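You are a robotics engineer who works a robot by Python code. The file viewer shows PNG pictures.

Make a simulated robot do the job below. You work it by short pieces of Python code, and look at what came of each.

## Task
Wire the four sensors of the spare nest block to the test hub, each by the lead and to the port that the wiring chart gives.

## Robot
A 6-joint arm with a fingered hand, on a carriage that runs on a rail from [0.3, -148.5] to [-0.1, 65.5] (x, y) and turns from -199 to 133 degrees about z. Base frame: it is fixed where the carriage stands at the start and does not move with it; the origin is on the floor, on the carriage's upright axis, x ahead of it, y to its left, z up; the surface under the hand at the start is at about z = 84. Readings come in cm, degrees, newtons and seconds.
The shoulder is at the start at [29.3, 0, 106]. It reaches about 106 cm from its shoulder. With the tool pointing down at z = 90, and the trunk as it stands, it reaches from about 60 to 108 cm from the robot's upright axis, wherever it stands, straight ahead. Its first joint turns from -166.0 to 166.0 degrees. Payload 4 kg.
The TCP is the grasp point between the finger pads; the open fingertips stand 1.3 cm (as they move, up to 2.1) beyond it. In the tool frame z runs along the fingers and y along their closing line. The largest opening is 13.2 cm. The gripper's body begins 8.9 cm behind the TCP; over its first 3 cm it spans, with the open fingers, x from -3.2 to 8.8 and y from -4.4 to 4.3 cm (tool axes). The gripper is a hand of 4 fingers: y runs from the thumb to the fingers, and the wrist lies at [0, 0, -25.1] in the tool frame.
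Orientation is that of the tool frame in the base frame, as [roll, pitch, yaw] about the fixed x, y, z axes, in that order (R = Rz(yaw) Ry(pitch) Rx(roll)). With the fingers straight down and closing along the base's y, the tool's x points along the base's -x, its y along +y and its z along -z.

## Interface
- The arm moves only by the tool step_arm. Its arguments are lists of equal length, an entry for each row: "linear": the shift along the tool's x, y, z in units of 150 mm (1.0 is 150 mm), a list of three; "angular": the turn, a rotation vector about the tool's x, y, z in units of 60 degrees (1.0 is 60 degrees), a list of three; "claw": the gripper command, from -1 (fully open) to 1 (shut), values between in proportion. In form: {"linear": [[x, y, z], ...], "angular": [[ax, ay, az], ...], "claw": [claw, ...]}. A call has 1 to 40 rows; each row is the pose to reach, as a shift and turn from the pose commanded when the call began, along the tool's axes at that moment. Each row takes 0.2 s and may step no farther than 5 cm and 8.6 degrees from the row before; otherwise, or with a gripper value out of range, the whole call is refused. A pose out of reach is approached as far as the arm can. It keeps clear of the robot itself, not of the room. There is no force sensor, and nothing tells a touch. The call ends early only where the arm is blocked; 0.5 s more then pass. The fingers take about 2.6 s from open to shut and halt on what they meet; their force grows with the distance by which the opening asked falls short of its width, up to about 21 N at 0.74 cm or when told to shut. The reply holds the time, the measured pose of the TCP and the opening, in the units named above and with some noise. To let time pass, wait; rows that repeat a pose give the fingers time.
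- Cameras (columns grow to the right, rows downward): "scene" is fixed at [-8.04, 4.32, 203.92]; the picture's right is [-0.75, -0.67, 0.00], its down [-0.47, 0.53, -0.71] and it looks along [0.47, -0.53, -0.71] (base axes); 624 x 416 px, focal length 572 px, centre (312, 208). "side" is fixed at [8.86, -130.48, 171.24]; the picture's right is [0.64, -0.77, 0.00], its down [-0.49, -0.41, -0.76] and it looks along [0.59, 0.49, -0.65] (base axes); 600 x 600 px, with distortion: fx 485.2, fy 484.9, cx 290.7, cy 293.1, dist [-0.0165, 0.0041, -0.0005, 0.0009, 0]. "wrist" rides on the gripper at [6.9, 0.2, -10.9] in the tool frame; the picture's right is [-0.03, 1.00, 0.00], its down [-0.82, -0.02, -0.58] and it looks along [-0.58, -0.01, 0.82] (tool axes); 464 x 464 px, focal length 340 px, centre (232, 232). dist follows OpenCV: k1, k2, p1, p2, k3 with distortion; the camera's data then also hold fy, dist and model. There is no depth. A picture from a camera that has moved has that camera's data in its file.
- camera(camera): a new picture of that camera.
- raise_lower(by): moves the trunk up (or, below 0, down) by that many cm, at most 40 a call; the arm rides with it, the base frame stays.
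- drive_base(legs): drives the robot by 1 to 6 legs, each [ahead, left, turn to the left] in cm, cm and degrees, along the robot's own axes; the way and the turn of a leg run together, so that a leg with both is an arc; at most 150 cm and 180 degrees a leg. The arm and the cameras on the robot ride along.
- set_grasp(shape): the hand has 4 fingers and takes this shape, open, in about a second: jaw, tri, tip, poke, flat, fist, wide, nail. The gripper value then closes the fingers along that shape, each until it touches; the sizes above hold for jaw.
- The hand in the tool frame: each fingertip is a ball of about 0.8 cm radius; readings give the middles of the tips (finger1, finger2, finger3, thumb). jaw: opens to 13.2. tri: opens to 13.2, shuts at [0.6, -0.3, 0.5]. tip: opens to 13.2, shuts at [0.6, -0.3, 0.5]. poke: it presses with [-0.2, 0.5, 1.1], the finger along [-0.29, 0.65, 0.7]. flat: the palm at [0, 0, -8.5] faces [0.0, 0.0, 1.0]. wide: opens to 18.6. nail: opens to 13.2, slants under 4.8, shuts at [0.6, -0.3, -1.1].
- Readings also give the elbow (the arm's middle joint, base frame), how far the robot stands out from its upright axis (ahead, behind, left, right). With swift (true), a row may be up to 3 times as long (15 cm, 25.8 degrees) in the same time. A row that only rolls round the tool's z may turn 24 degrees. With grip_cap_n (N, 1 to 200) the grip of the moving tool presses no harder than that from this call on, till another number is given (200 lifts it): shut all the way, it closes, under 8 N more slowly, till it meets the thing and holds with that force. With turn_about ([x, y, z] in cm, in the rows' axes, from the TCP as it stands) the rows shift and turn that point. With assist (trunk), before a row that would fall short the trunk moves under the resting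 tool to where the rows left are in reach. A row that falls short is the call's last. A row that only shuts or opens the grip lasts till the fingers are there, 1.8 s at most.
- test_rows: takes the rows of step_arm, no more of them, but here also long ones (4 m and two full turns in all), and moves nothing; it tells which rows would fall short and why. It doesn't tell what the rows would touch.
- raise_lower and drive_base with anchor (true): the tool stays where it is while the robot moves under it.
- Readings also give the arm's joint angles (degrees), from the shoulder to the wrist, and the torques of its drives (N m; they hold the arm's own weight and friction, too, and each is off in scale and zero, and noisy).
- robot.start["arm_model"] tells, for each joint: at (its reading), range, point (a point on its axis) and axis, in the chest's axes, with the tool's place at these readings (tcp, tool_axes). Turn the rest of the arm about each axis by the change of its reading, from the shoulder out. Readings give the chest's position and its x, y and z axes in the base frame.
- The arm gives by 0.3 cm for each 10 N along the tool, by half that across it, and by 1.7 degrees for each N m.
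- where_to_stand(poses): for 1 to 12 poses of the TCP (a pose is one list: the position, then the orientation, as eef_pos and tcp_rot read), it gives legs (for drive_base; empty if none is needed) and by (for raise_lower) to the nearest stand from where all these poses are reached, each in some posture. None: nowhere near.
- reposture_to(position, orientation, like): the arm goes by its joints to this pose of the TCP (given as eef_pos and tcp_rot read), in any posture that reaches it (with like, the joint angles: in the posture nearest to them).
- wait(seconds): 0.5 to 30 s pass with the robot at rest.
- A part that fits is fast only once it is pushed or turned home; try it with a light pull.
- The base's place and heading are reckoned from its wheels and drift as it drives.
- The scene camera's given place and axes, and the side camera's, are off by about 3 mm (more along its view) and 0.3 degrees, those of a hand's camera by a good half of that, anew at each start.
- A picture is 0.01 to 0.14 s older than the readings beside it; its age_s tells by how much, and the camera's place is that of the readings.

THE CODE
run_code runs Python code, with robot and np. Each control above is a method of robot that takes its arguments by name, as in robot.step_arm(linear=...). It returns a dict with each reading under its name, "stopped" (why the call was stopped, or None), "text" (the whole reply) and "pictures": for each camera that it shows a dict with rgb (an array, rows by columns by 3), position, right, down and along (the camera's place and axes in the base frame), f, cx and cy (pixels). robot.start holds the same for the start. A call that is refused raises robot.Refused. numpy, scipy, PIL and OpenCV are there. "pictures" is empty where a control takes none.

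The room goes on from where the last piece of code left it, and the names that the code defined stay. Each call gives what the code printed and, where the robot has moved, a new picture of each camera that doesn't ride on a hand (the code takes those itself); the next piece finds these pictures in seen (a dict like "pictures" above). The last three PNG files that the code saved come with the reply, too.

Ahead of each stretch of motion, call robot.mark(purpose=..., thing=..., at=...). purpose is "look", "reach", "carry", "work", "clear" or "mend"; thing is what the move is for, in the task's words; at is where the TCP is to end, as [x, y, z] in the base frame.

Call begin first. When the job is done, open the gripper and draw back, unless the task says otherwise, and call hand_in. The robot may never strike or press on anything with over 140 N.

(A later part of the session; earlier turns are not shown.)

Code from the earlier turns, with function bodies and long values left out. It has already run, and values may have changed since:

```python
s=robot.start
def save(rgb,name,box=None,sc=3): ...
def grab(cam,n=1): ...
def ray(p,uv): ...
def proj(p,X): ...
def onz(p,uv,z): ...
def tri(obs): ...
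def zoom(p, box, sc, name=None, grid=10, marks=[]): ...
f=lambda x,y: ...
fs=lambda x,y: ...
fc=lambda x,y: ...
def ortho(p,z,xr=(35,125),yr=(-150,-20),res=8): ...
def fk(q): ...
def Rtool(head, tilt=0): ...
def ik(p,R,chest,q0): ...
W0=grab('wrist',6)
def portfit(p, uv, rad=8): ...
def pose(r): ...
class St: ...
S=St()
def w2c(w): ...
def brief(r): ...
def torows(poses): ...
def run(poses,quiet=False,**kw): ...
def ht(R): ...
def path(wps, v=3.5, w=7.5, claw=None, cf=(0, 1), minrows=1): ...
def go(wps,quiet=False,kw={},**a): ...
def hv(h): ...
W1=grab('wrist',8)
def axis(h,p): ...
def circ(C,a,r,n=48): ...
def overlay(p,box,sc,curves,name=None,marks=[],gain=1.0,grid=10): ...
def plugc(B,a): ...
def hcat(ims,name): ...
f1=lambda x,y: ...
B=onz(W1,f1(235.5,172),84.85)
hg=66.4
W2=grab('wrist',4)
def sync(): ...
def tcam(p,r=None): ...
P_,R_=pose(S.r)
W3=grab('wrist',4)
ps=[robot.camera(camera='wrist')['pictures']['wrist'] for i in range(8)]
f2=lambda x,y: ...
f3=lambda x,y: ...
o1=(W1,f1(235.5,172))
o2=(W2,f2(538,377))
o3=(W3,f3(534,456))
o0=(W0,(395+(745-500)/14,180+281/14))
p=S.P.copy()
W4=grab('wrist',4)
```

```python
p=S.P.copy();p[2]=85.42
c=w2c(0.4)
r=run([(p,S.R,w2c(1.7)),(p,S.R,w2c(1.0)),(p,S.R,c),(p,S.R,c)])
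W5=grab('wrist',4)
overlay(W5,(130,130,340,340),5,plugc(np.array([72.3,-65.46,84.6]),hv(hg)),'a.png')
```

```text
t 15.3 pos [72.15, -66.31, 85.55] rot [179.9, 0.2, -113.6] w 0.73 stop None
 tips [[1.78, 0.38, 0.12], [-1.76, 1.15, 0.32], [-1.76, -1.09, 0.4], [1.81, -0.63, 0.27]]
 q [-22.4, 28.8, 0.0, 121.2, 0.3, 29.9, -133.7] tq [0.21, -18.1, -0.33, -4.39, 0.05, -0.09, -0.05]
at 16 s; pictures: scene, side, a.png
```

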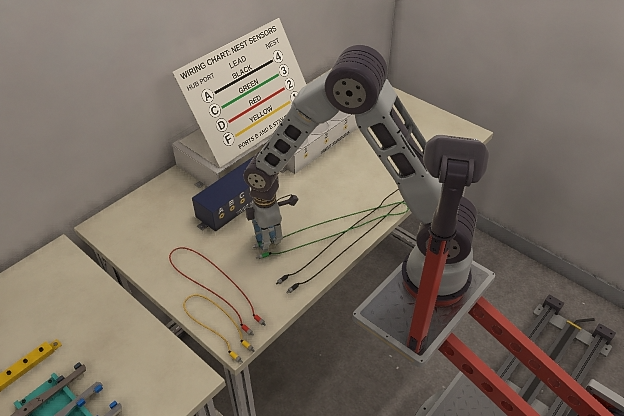

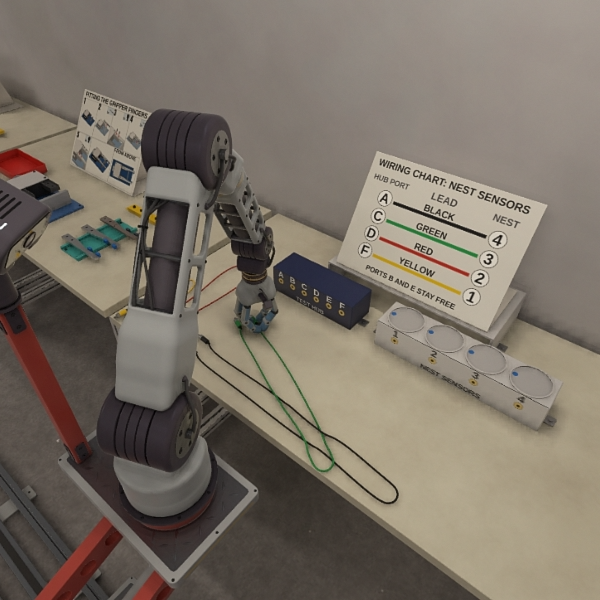

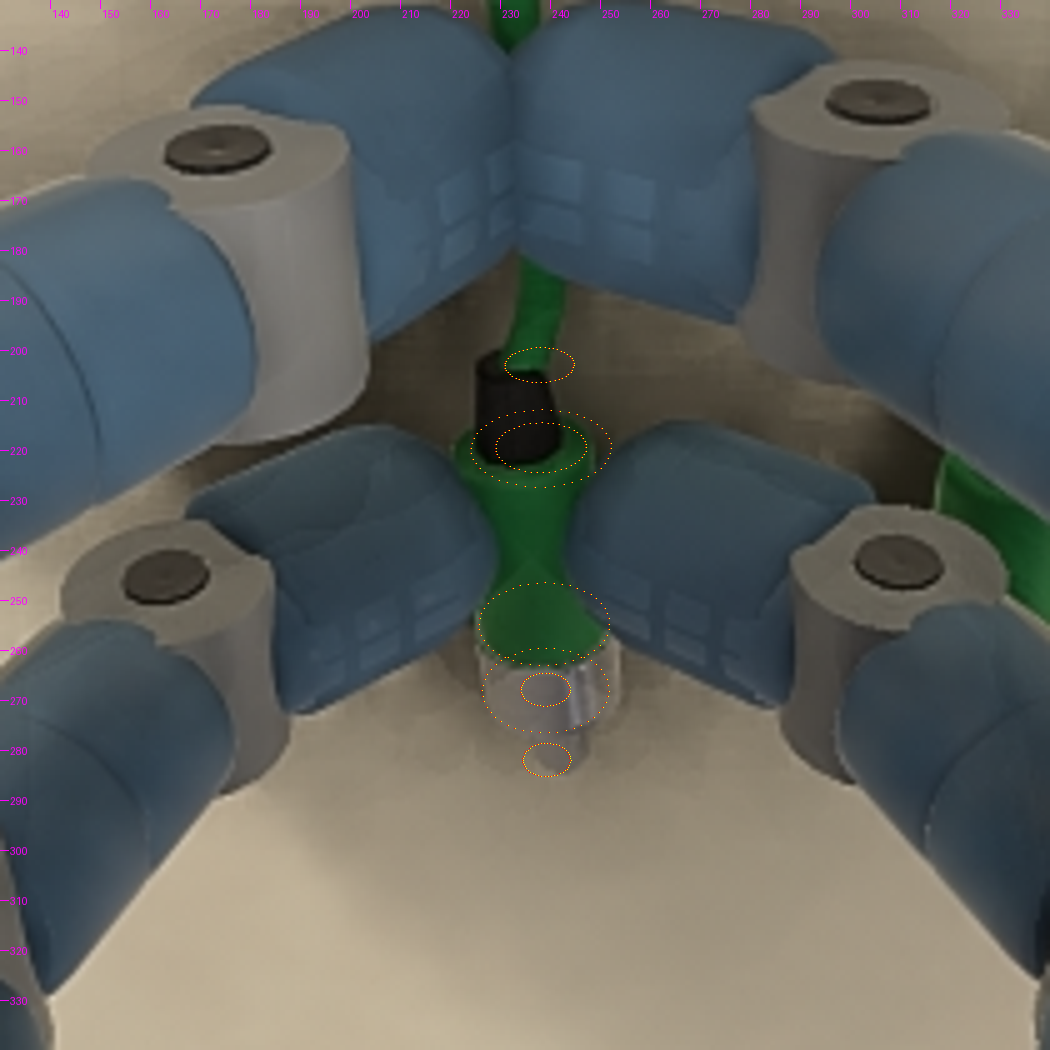

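```python
robot.mark(purpose='carry',thing='green lead, first plug',at=[81.5,-70.6,89.6])
p=S.P.copy();p[2]=88.0
go([(p,hg,0)],v=0.8)
W6=grab('wrist',4)
overlay(W6,(130,130,340,340),5,[],'a.png')
SD1=grab('side',6);SC1=grab('scene',6)
hcat([zoom(SD1,(225,285,285,345),10),zoom(SC1,(235,210,295,270),10)],'b.png')
```

```text
t 16.9 pos [72.11, -66.53, 88.09] rot [-179.9, 0.2, -113.8] w 0.39 stop None
 tips [[1.74, 1.01, 0.48], [-1.76, 0.99, 0.5], [-1.82, -0.99, 0.59], [1.77, -0.98, 0.48]]
 q [-22.5, 26.0, 0.0, 120.6, 0.1, 33.5, -133.4] tq [0.18, -18.22, -0.4, -5.81, 0.03, 0.02, 0.02]
at 19 s; pictures: scene, side, a.png, b.png
```

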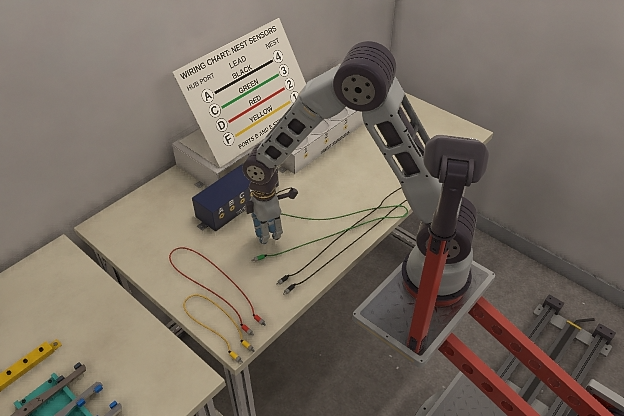

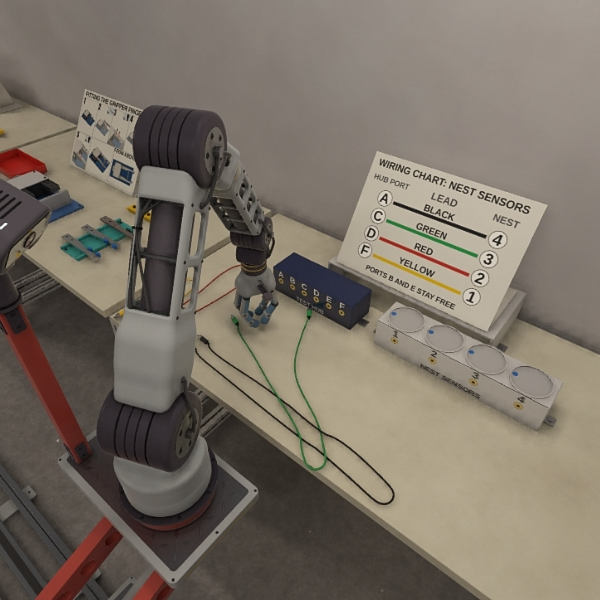

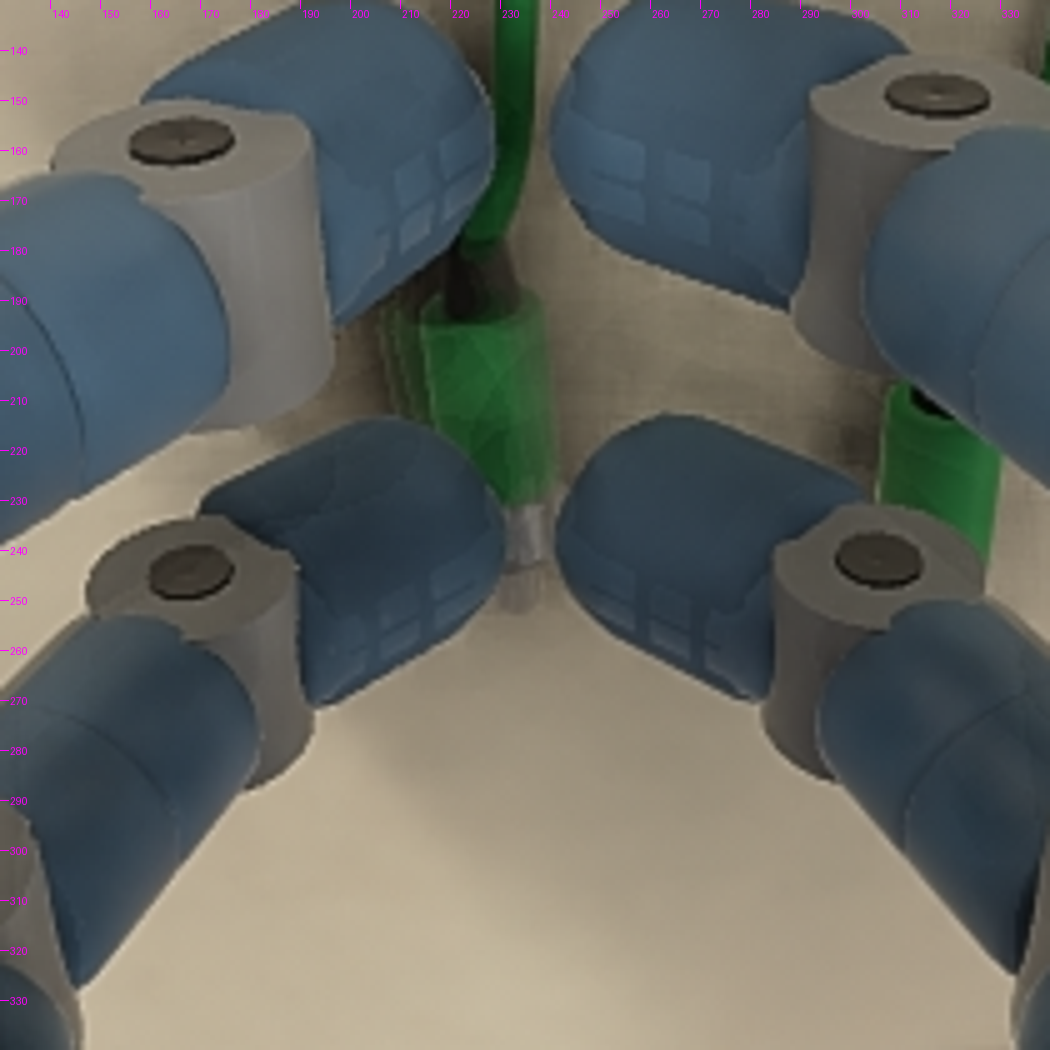

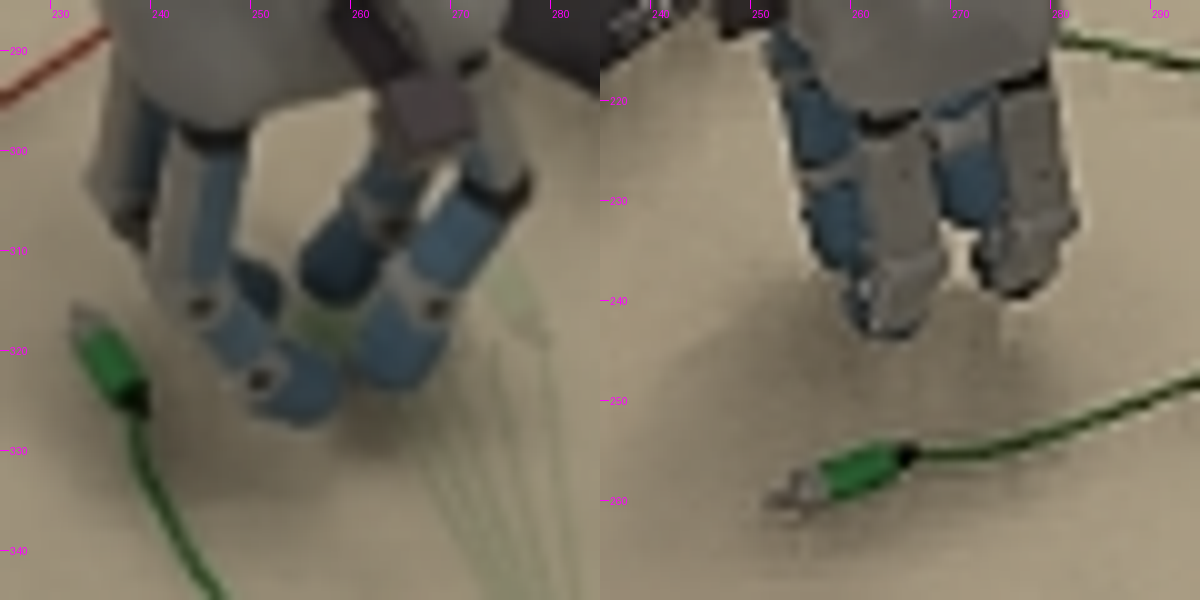

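```python
SD1=grab('side',6);SC1=grab('scene',6)
hcat([zoom(SD1,(270,285,345,360),9),zoom(SC1,(235,180,310,255),9)],'a.png')
ortho(SD1,84.6,res=9).save('b.png')
W7=grab('wrist',2);zoom(W7,(0,0,464,464),2,'c.png',grid=50)
```

```text
at 20 s; pictures: a.png, b.png, c.png
```

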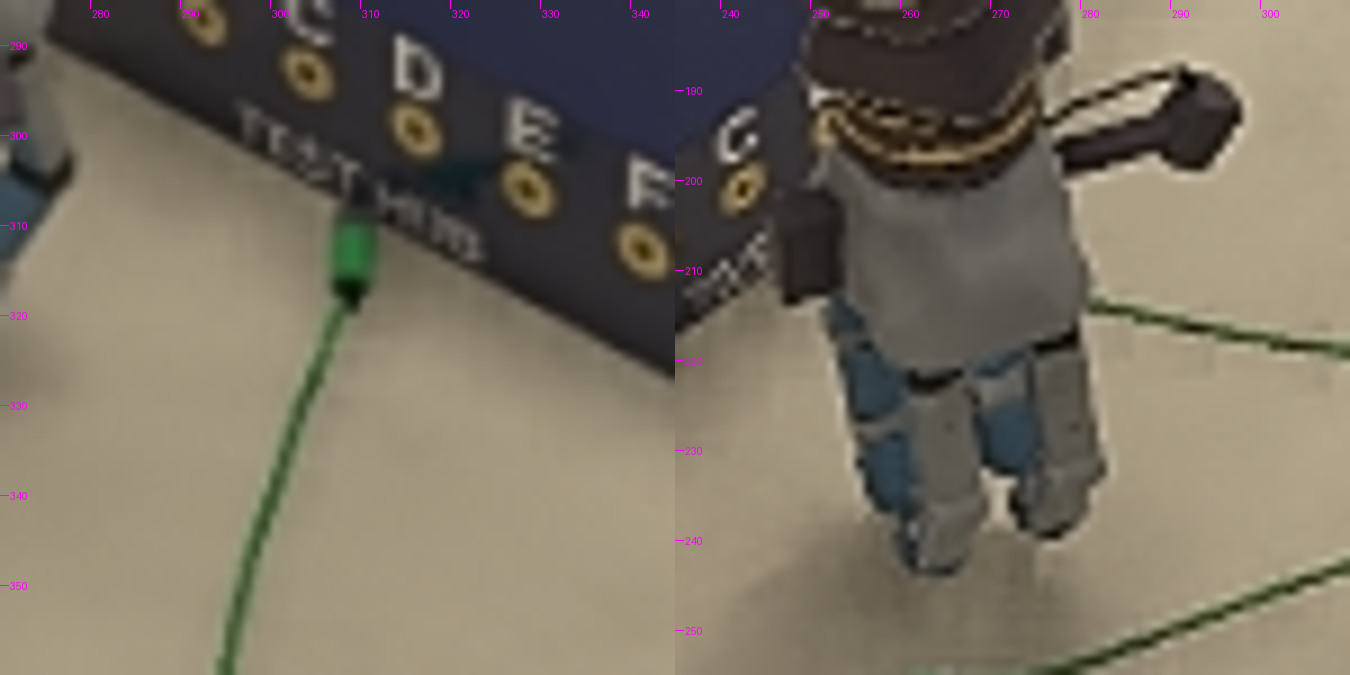

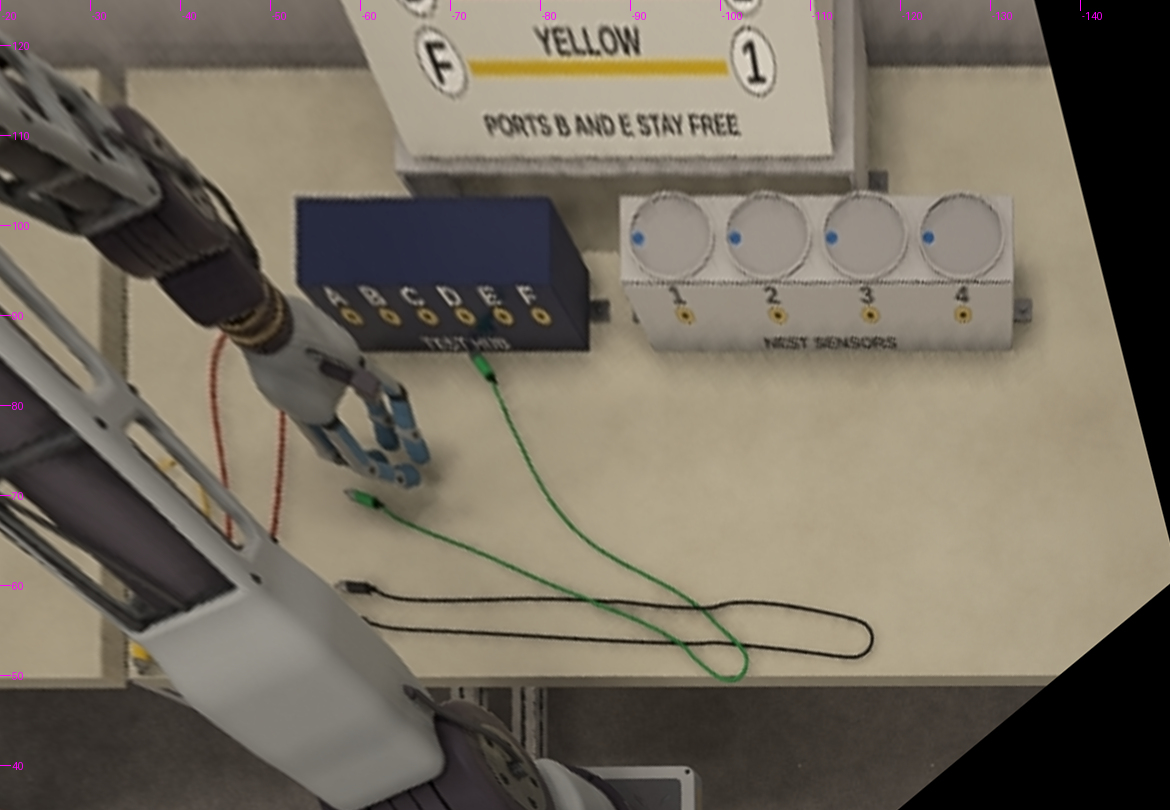

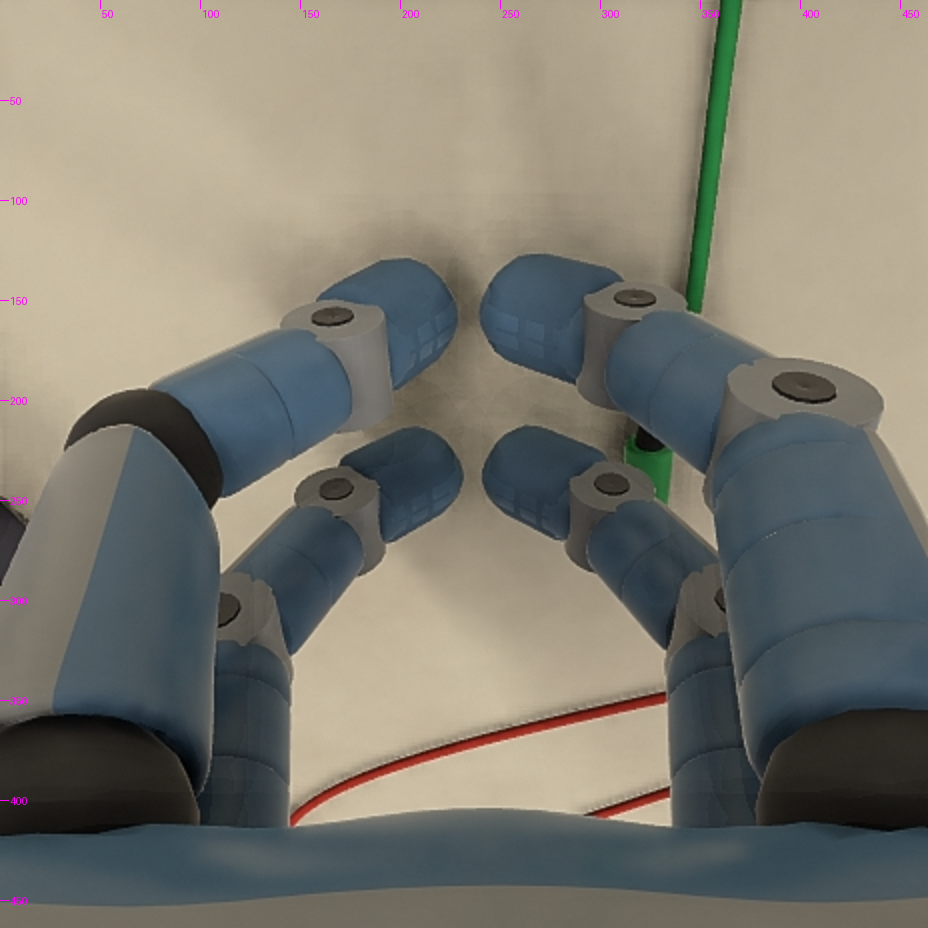

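```python
robot.mark(purpose='mend',thing='green lead, other plug',at=[68.6,-62.6,87.0])
r=robot.set_grasp(shape='nail');S.claw=-1;S.r=r;brief(r)
W8=grab('wrist',4)
zoom(W8,(270,170,370,290),8,'a.png')
def totool(p,r,uv,x=None,z=None):
    P,R=pose(r);o,d=ray(p,uv);o=R.T@(o-P);d=R.T@d
    return o+d*((x-o[0])/d[0] if x is not None else (z-o[2])/d[2])
# nail shape: finger joints in the tool frame, from the earlier picture
r1={'eef_pos':[72.66,-64.19,91.88],'tcp_rot':[179.8,-0.1,-115.2]}
for uv,x in(((387,159),2.7),((362.5,256),-0.9),((87,163),2.7),((111,261),-.9)): print(totool(W1,r1,uv,x=x))
```

```text
t 20.6 pos [72.11, -66.53, 88.05] rot [179.9, -0.1, -113.5] w 12.24 stop None
 tips [[1.79, 7.26, 0.61], [-1.82, 7.34, 0.6], [-1.75, -7.19, 0.59], [1.81, -7.14, 0.58]]
 q [-22.5, 26.0, 0.0, 120.6, 0.1, 33.5, -133.4] tq [0.37, -19.03, -0.19, -5.65, -0.04, -0.06, 0.0]
[ 2.7    4.611 -1.51 ]
[-0.9    4.55  -1.651]
[ 2.7   -4.429 -1.308]
[-0.9   -4.416 -1.674]
at 21 s; pictures: scene, side, a.png
```

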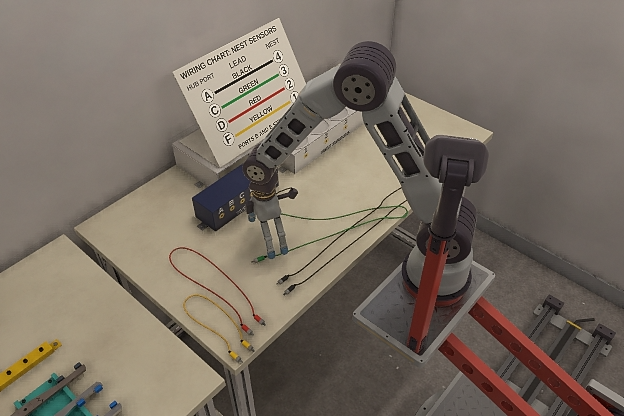

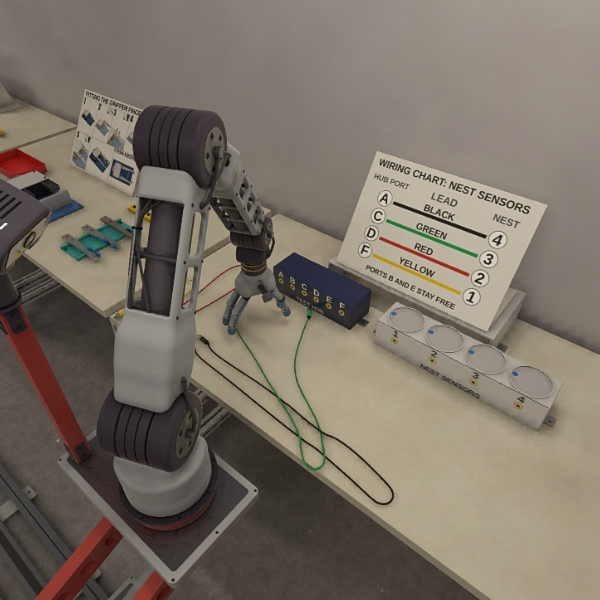

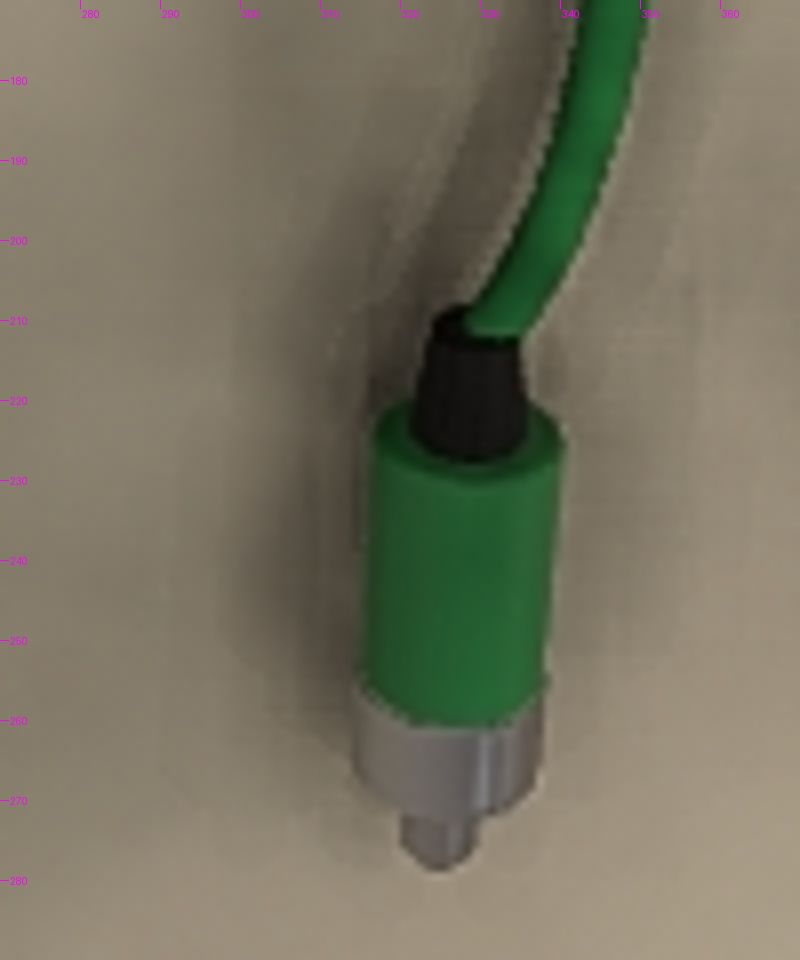

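```python
CAMOFF=np.array([-0.10,-0.14,-0.15])
TC=[]
def wcam(n=4):
    p=grab('wrist',n);P,R=pose(S.r)
    TC.append(np.r_[tcam(p)]);p['raw']=np.array(p['position']);p['position']=p['raw']+R@CAMOFF;p['P']=P;p['R']=R;p['cmd']=S.P.copy();return p
W8=wcam()
print(TC[-1])
ZP=84.75
def plug_on_table(p,uvB,uvT):
    B=onz(p,uvB,ZP);T=onz(p,uvT,ZP);h=np.degrees(np.arctan2(*(T-B)[1::-1]));print('B',B,'len',np.linalg.norm(T-B).round(2),'head',h.round(1));return B,h
B,hg=plug_on_table(W8,(328.75,224.6),(324.7,275.6))
overlay(W8,(290,190,370,290),8,plugc(B,hv(hg)),'b.png')
sync()
tg=B+hv(hg)*(0.9-1.8)
robot.mark(purpose='reach',thing='green lead, other plug',at=[tg[0],tg[1],84.0])
go([(np.array([tg[0],tg[1],87.8]),hg,0),(np.array([tg[0],tg[1],86.0]),hg,0)],claw=w2c(2.2),v=0.6,cf=(0,.85),minrows=13)
W9=wcam()
overlay(W9,(60,100,410,350),3,plugc(B,hv(hg)),'a.png')
```

```text
[  6.853   0.363 -10.987  -0.028   1.      0.001  -0.814  -0.022  -0.58
  -0.58   -0.017   0.814]
B [ 68.898 -61.653  84.75 ] len 3.54 head 70.5
t 23.8 pos [68.46, -62.4, 85.98] rot [-179.9, -0.1, -109.6] w 2.29 stop None
 tips [[1.79, 1.54, -1.14], [-1.78, 1.66, -1.27], [-1.87, -1.63, -1.14], [1.79, -2.06, -1.31]]
 q [-29.2, 27.2, 0.0, 123.4, -0.4, 29.4, -130.2] tq [0.18, -19.17, -0.36, -4.73, -0.06, -0.11, 0.0]
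at 24 s; pictures: scene, side, b.png, a.png
```

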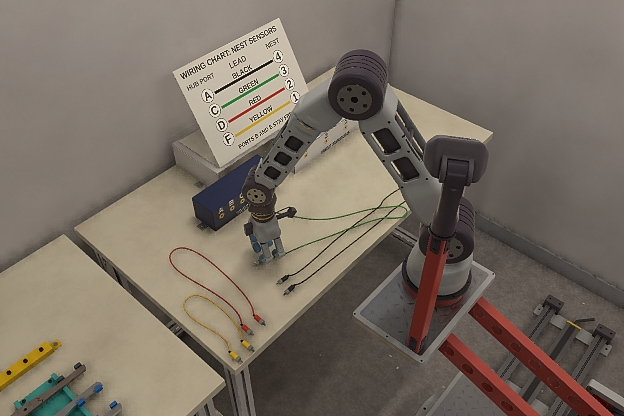

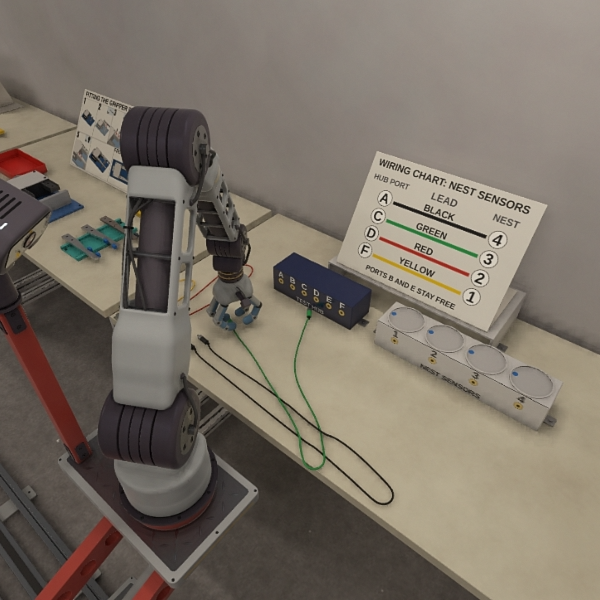

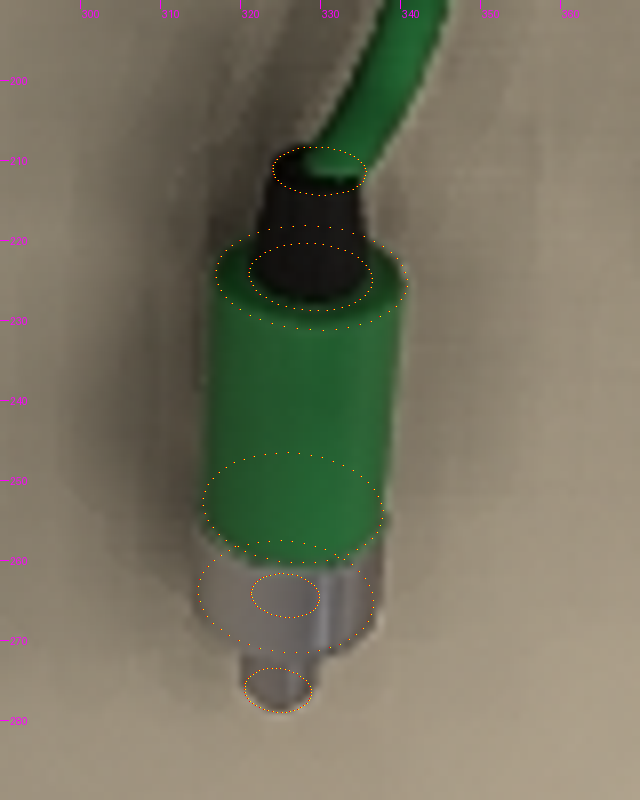

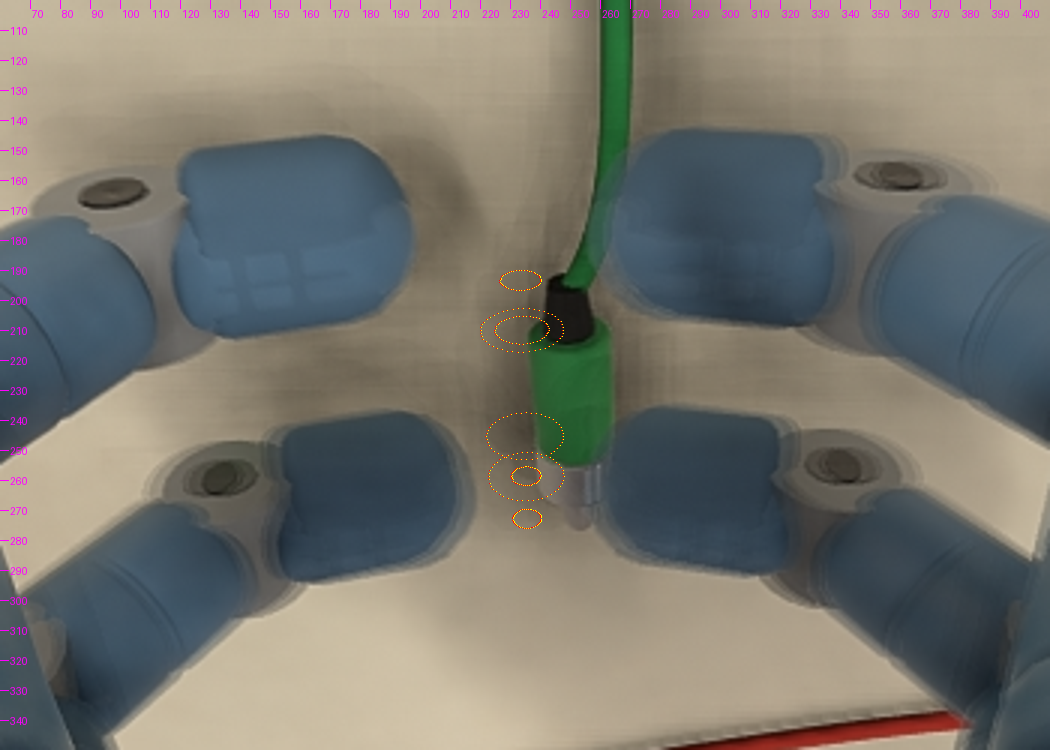

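```python
Wa=wcam(1);Wb=wcam(4)
hcat([overlay(Wa,(160,130,320,310),4,plugc(B,hv(hg))),overlay(Wb,(160,130,320,310),4,plugc(B,hv(hg)))],'a.png')
SD1=grab('side',6)
ortho(SD1,84.6,res=9).save('b.png')
print(TC[-1],Wb['position'],W9['position'])
```

```text
[  6.888   0.104 -11.028  -0.025   1.      0.001  -0.816  -0.02   -0.578
  -0.578  -0.015   0.816] [ 66.205 -68.782  97.17 ] [ 66.205 -68.782  97.17 ]
at 24 s; pictures: a.png, b.png
```

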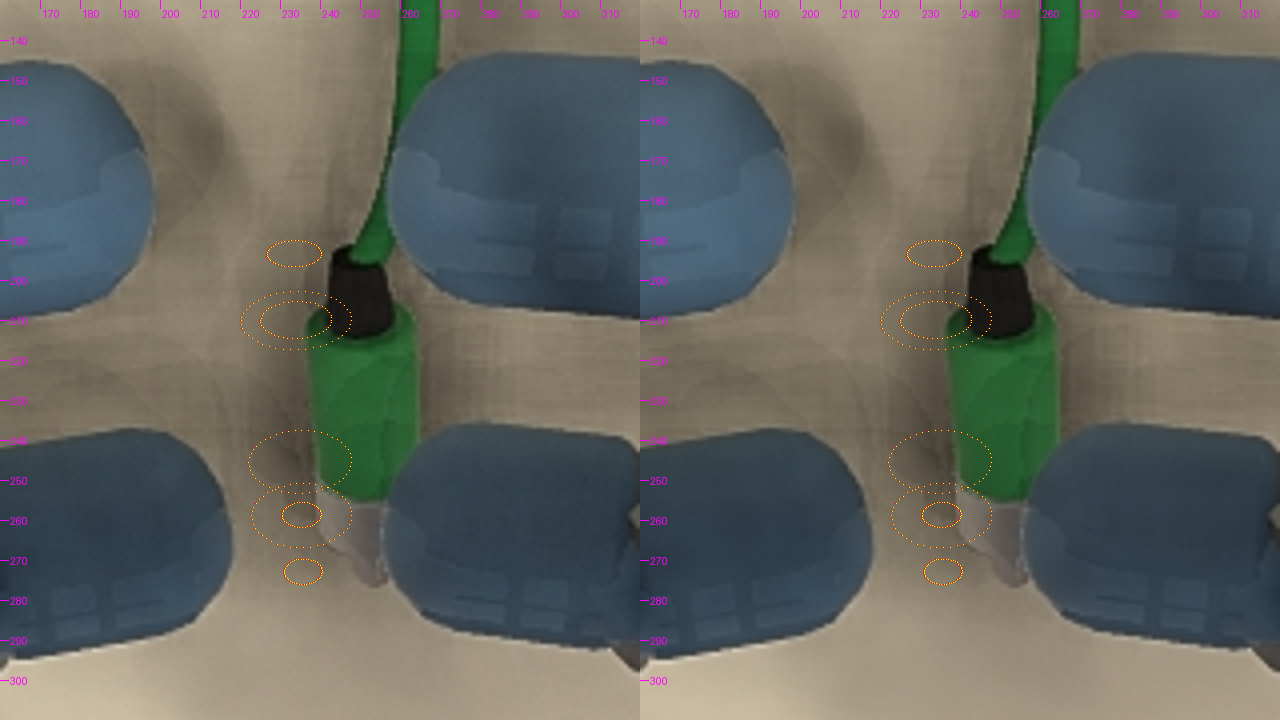

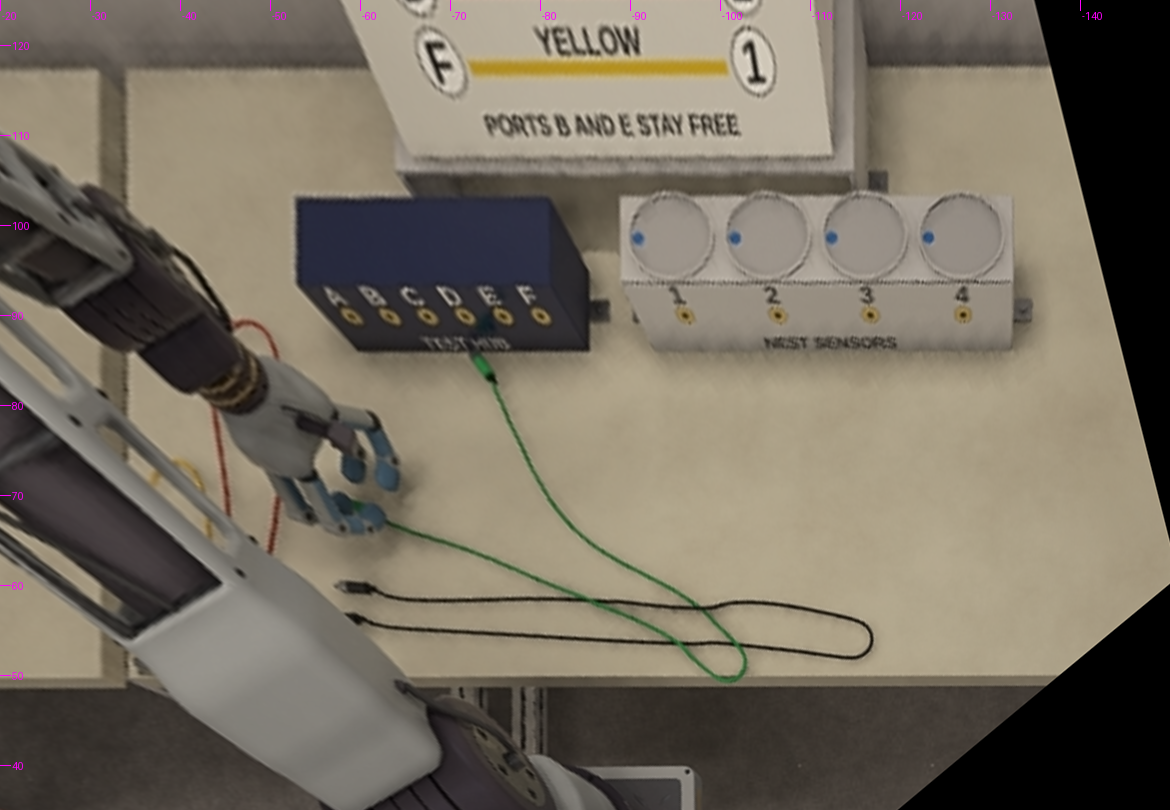

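```python
B,hg=plug_on_table(Wb,(250.2,212.3),(253,273))
sync()
tg=B+hv(hg)*(0.9-1.8)
go([(np.array([tg[0],tg[1],85.4]),hg,0)],claw=w2c(2.8),v=0.5,cf=(0,.3),minrows=3)
W9=wcam()
overlay(W9,(60,100,410,350),3,plugc(B,hv(hg)),'a.png')
```

```text
B [ 68.284 -61.291  84.75 ] len 3.49 head 73.0
t 24.9 pos [68.11, -62.03, 85.43] rot [-179.8, 0.0, -107.2] w 2.57 stop None
 tips [[1.84, 2.2, -1.0], [-1.82, 2.22, -1.07], [-1.81, -2.16, -0.99], [1.83, -2.2, -1.07]]
 q [-29.9, 27.7, 0.0, 123.8, -0.5, 28.4, -131.9] tq [0.2, -18.43, -0.3, -5.14, -0.02, -0.05, 0.0]
at 25 s; pictures: scene, side, a.png
```

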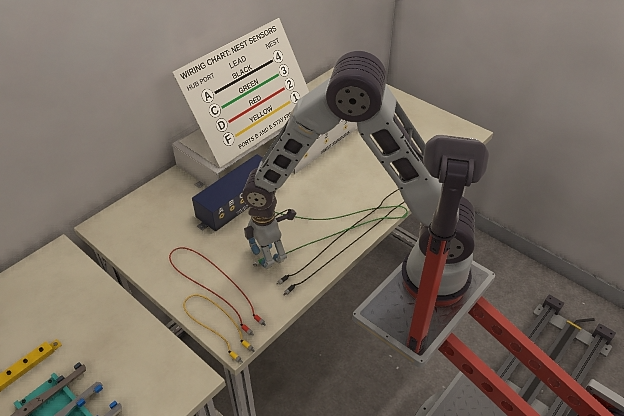

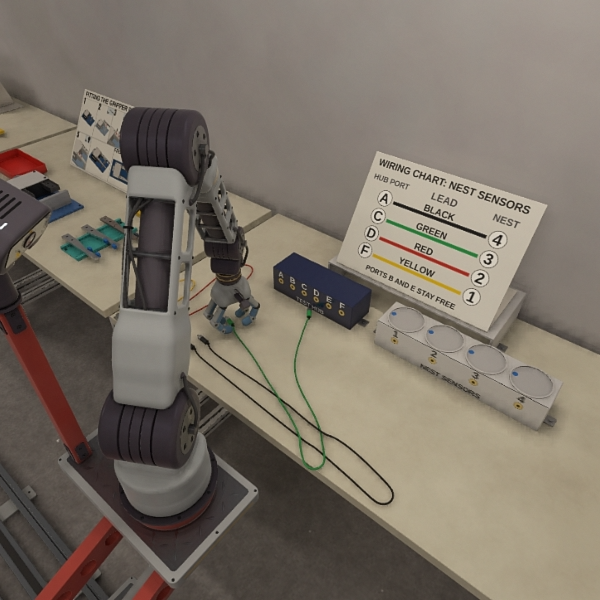

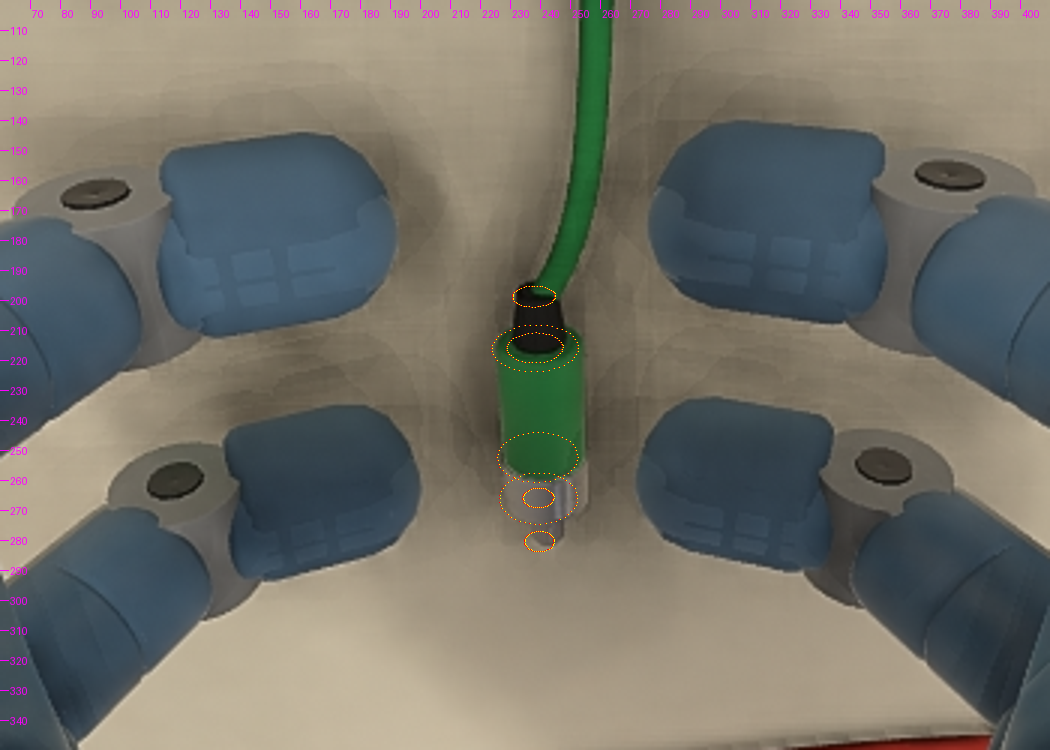

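```python
sync()
p=S.P+S.R@np.array([0,0.15,0]);p[2]=83.85
go([(p,hg,0)],v=0.6)
W10=wcam()
overlay(W10,(60,100,410,350),3,plugc(B,hv(hg)),'a.png')
```

```text
t 26.3 pos [67.82, -62.04, 83.85] rot [-179.8, 0.0, -107.2] w 2.57 stop None
 tips [[1.84, 2.2, -1.0], [-1.82, 2.22, -1.07], [-1.81, -2.16, -0.99], [1.83, -2.2, -1.07]]
 q [-30.0, 29.5, 0.0, 124.3, -0.5, 26.2, -131.7] tq [-0.01, -18.83, -0.5, -4.96, 0.01, -0.07, 0.02]
at 26 s; pictures: scene, side, a.png
```

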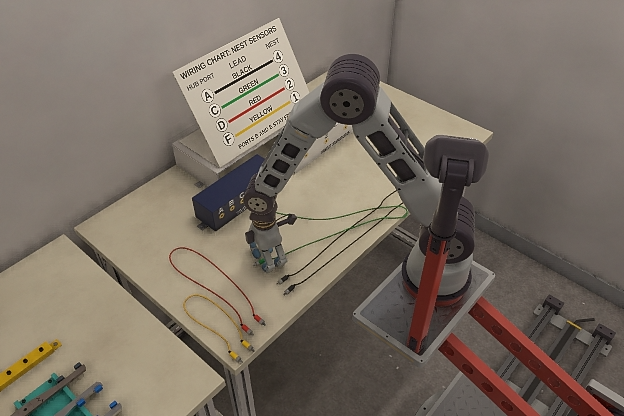

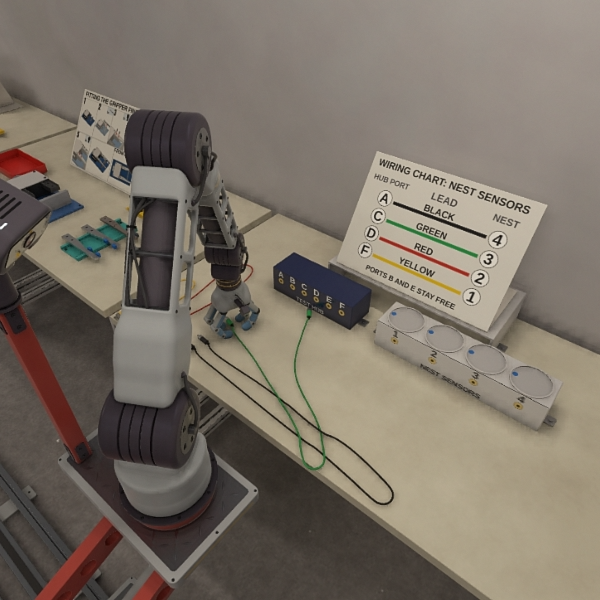

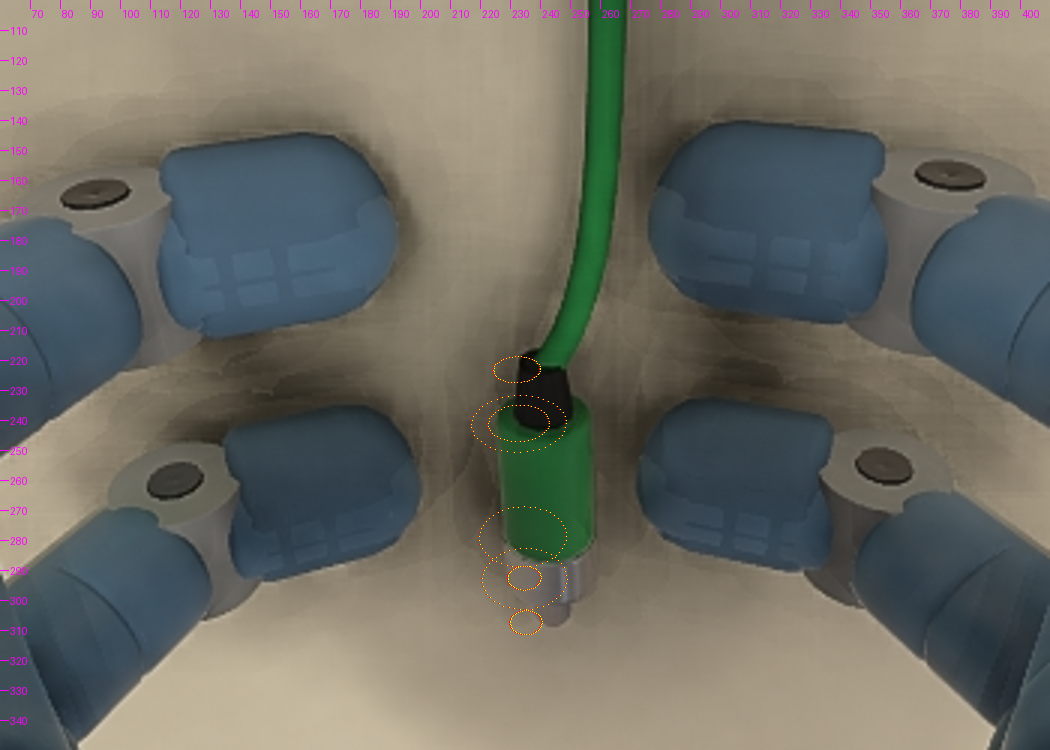

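```python
p=S.P.copy();p[2]=83.72
r=run([(p,S.R,S.claw),(p,S.R,1.0),(p,S.R,1.0)],grip_cap_n=5)
W11=wcam()
overlay(W11,(110,110,360,340),4,[],'a.png')
```

```text
t 27.9 pos [67.81, -62.03, 83.82] rot [-179.8, 0.0, -107.2] w 0.49 stop None
 tips [[1.85, 0.68, -0.97], [-1.84, 1.35, -1.08], [-1.83, -1.43, -1.04], [1.78, -0.84, -0.94]]
 q [-30.0, 29.6, 0.0, 124.3, -0.4, 26.1, -131.8] tq [0.08, -18.15, -0.42, -4.41, -0.16, -0.12, 0.01]
at 28 s; pictures: scene, side, a.png
```

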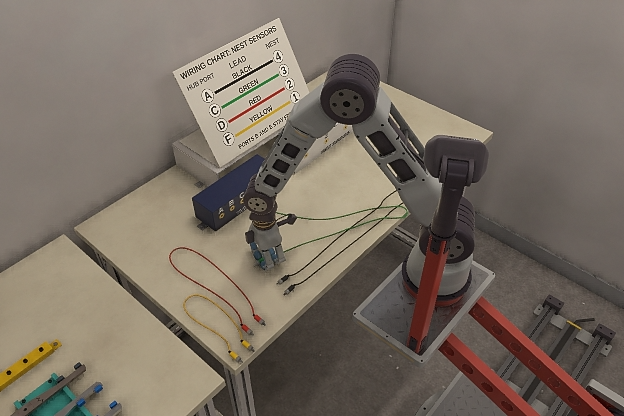

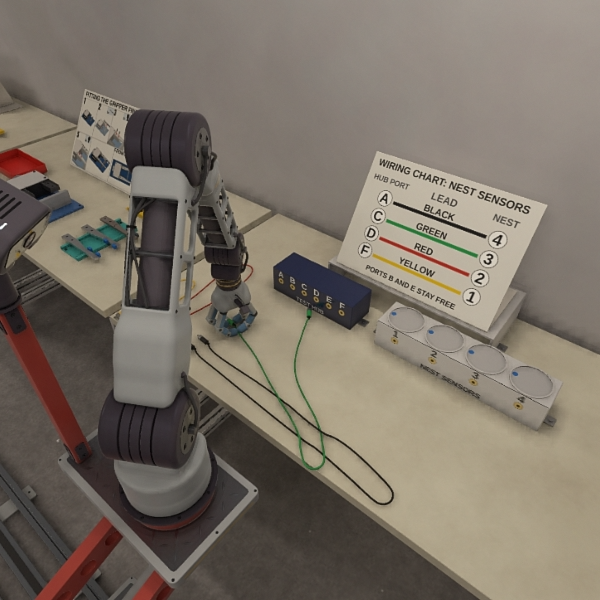

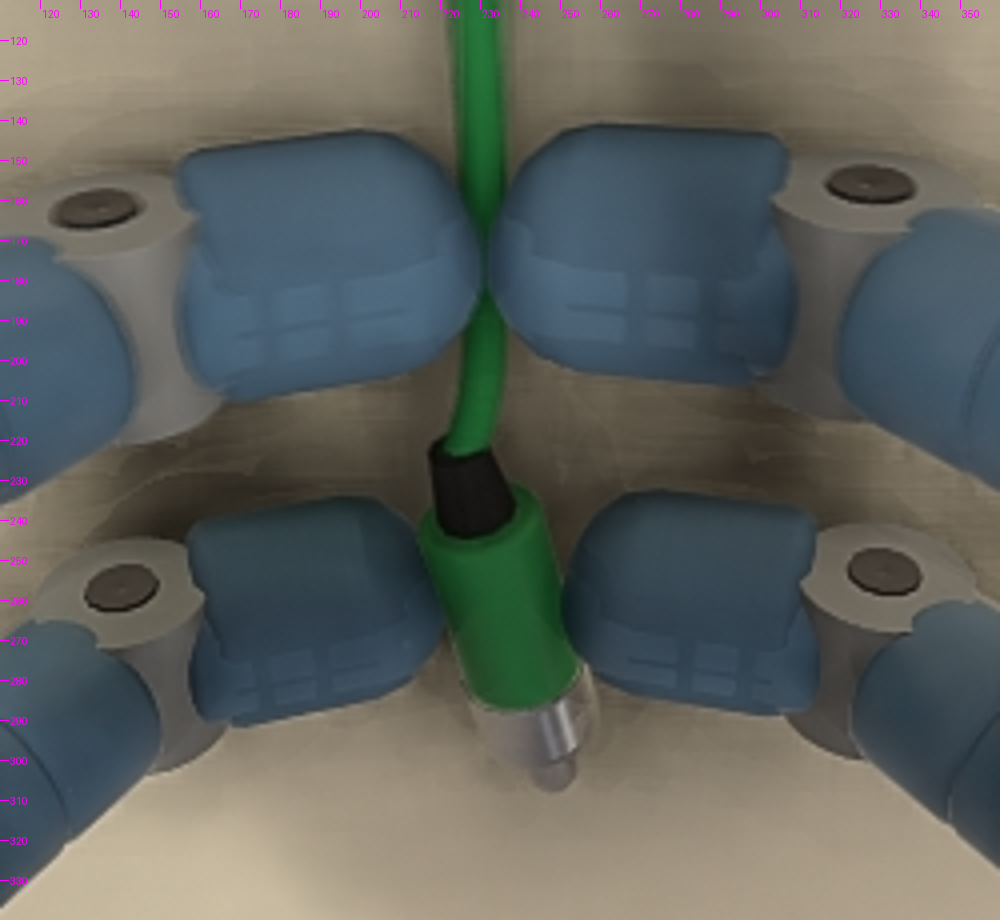

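```python
robot.mark(purpose='carry',thing='green lead, plug for nest 3',at=[80.5,-117,87.7])
p=S.P.copy();p[2]=87.0
go([(p,hg,0)],v=0.8)
W12=wcam()
overlay(W12,(110,110,360,340),4,[],'a.png')
SD1=grab('side',6);SC1=grab('scene',6)
hcat([zoom(SD1,(200,285,260,345),10),zoom(SC1,(235,220,295,280),10)],'b.png')
```

```text
t 29.8 pos [67.96, -62.16, 86.98] rot [-179.8, 0.0, -107.2] w 0.22 stop None
 tips [[1.8, 0.57, -1.01], [-1.85, 1.03, -1.07], [-1.81, -1.32, -1.09], [1.78, -0.83, -1.0]]
 q [-29.8, 25.6, 0.0, 123.8, -0.4, 30.5, -131.9] tq [0.43, -18.12, -0.17, -5.49, 0.0, -0.02, 0.07]
at 30 s; pictures: scene, side, a.png, b.png
```

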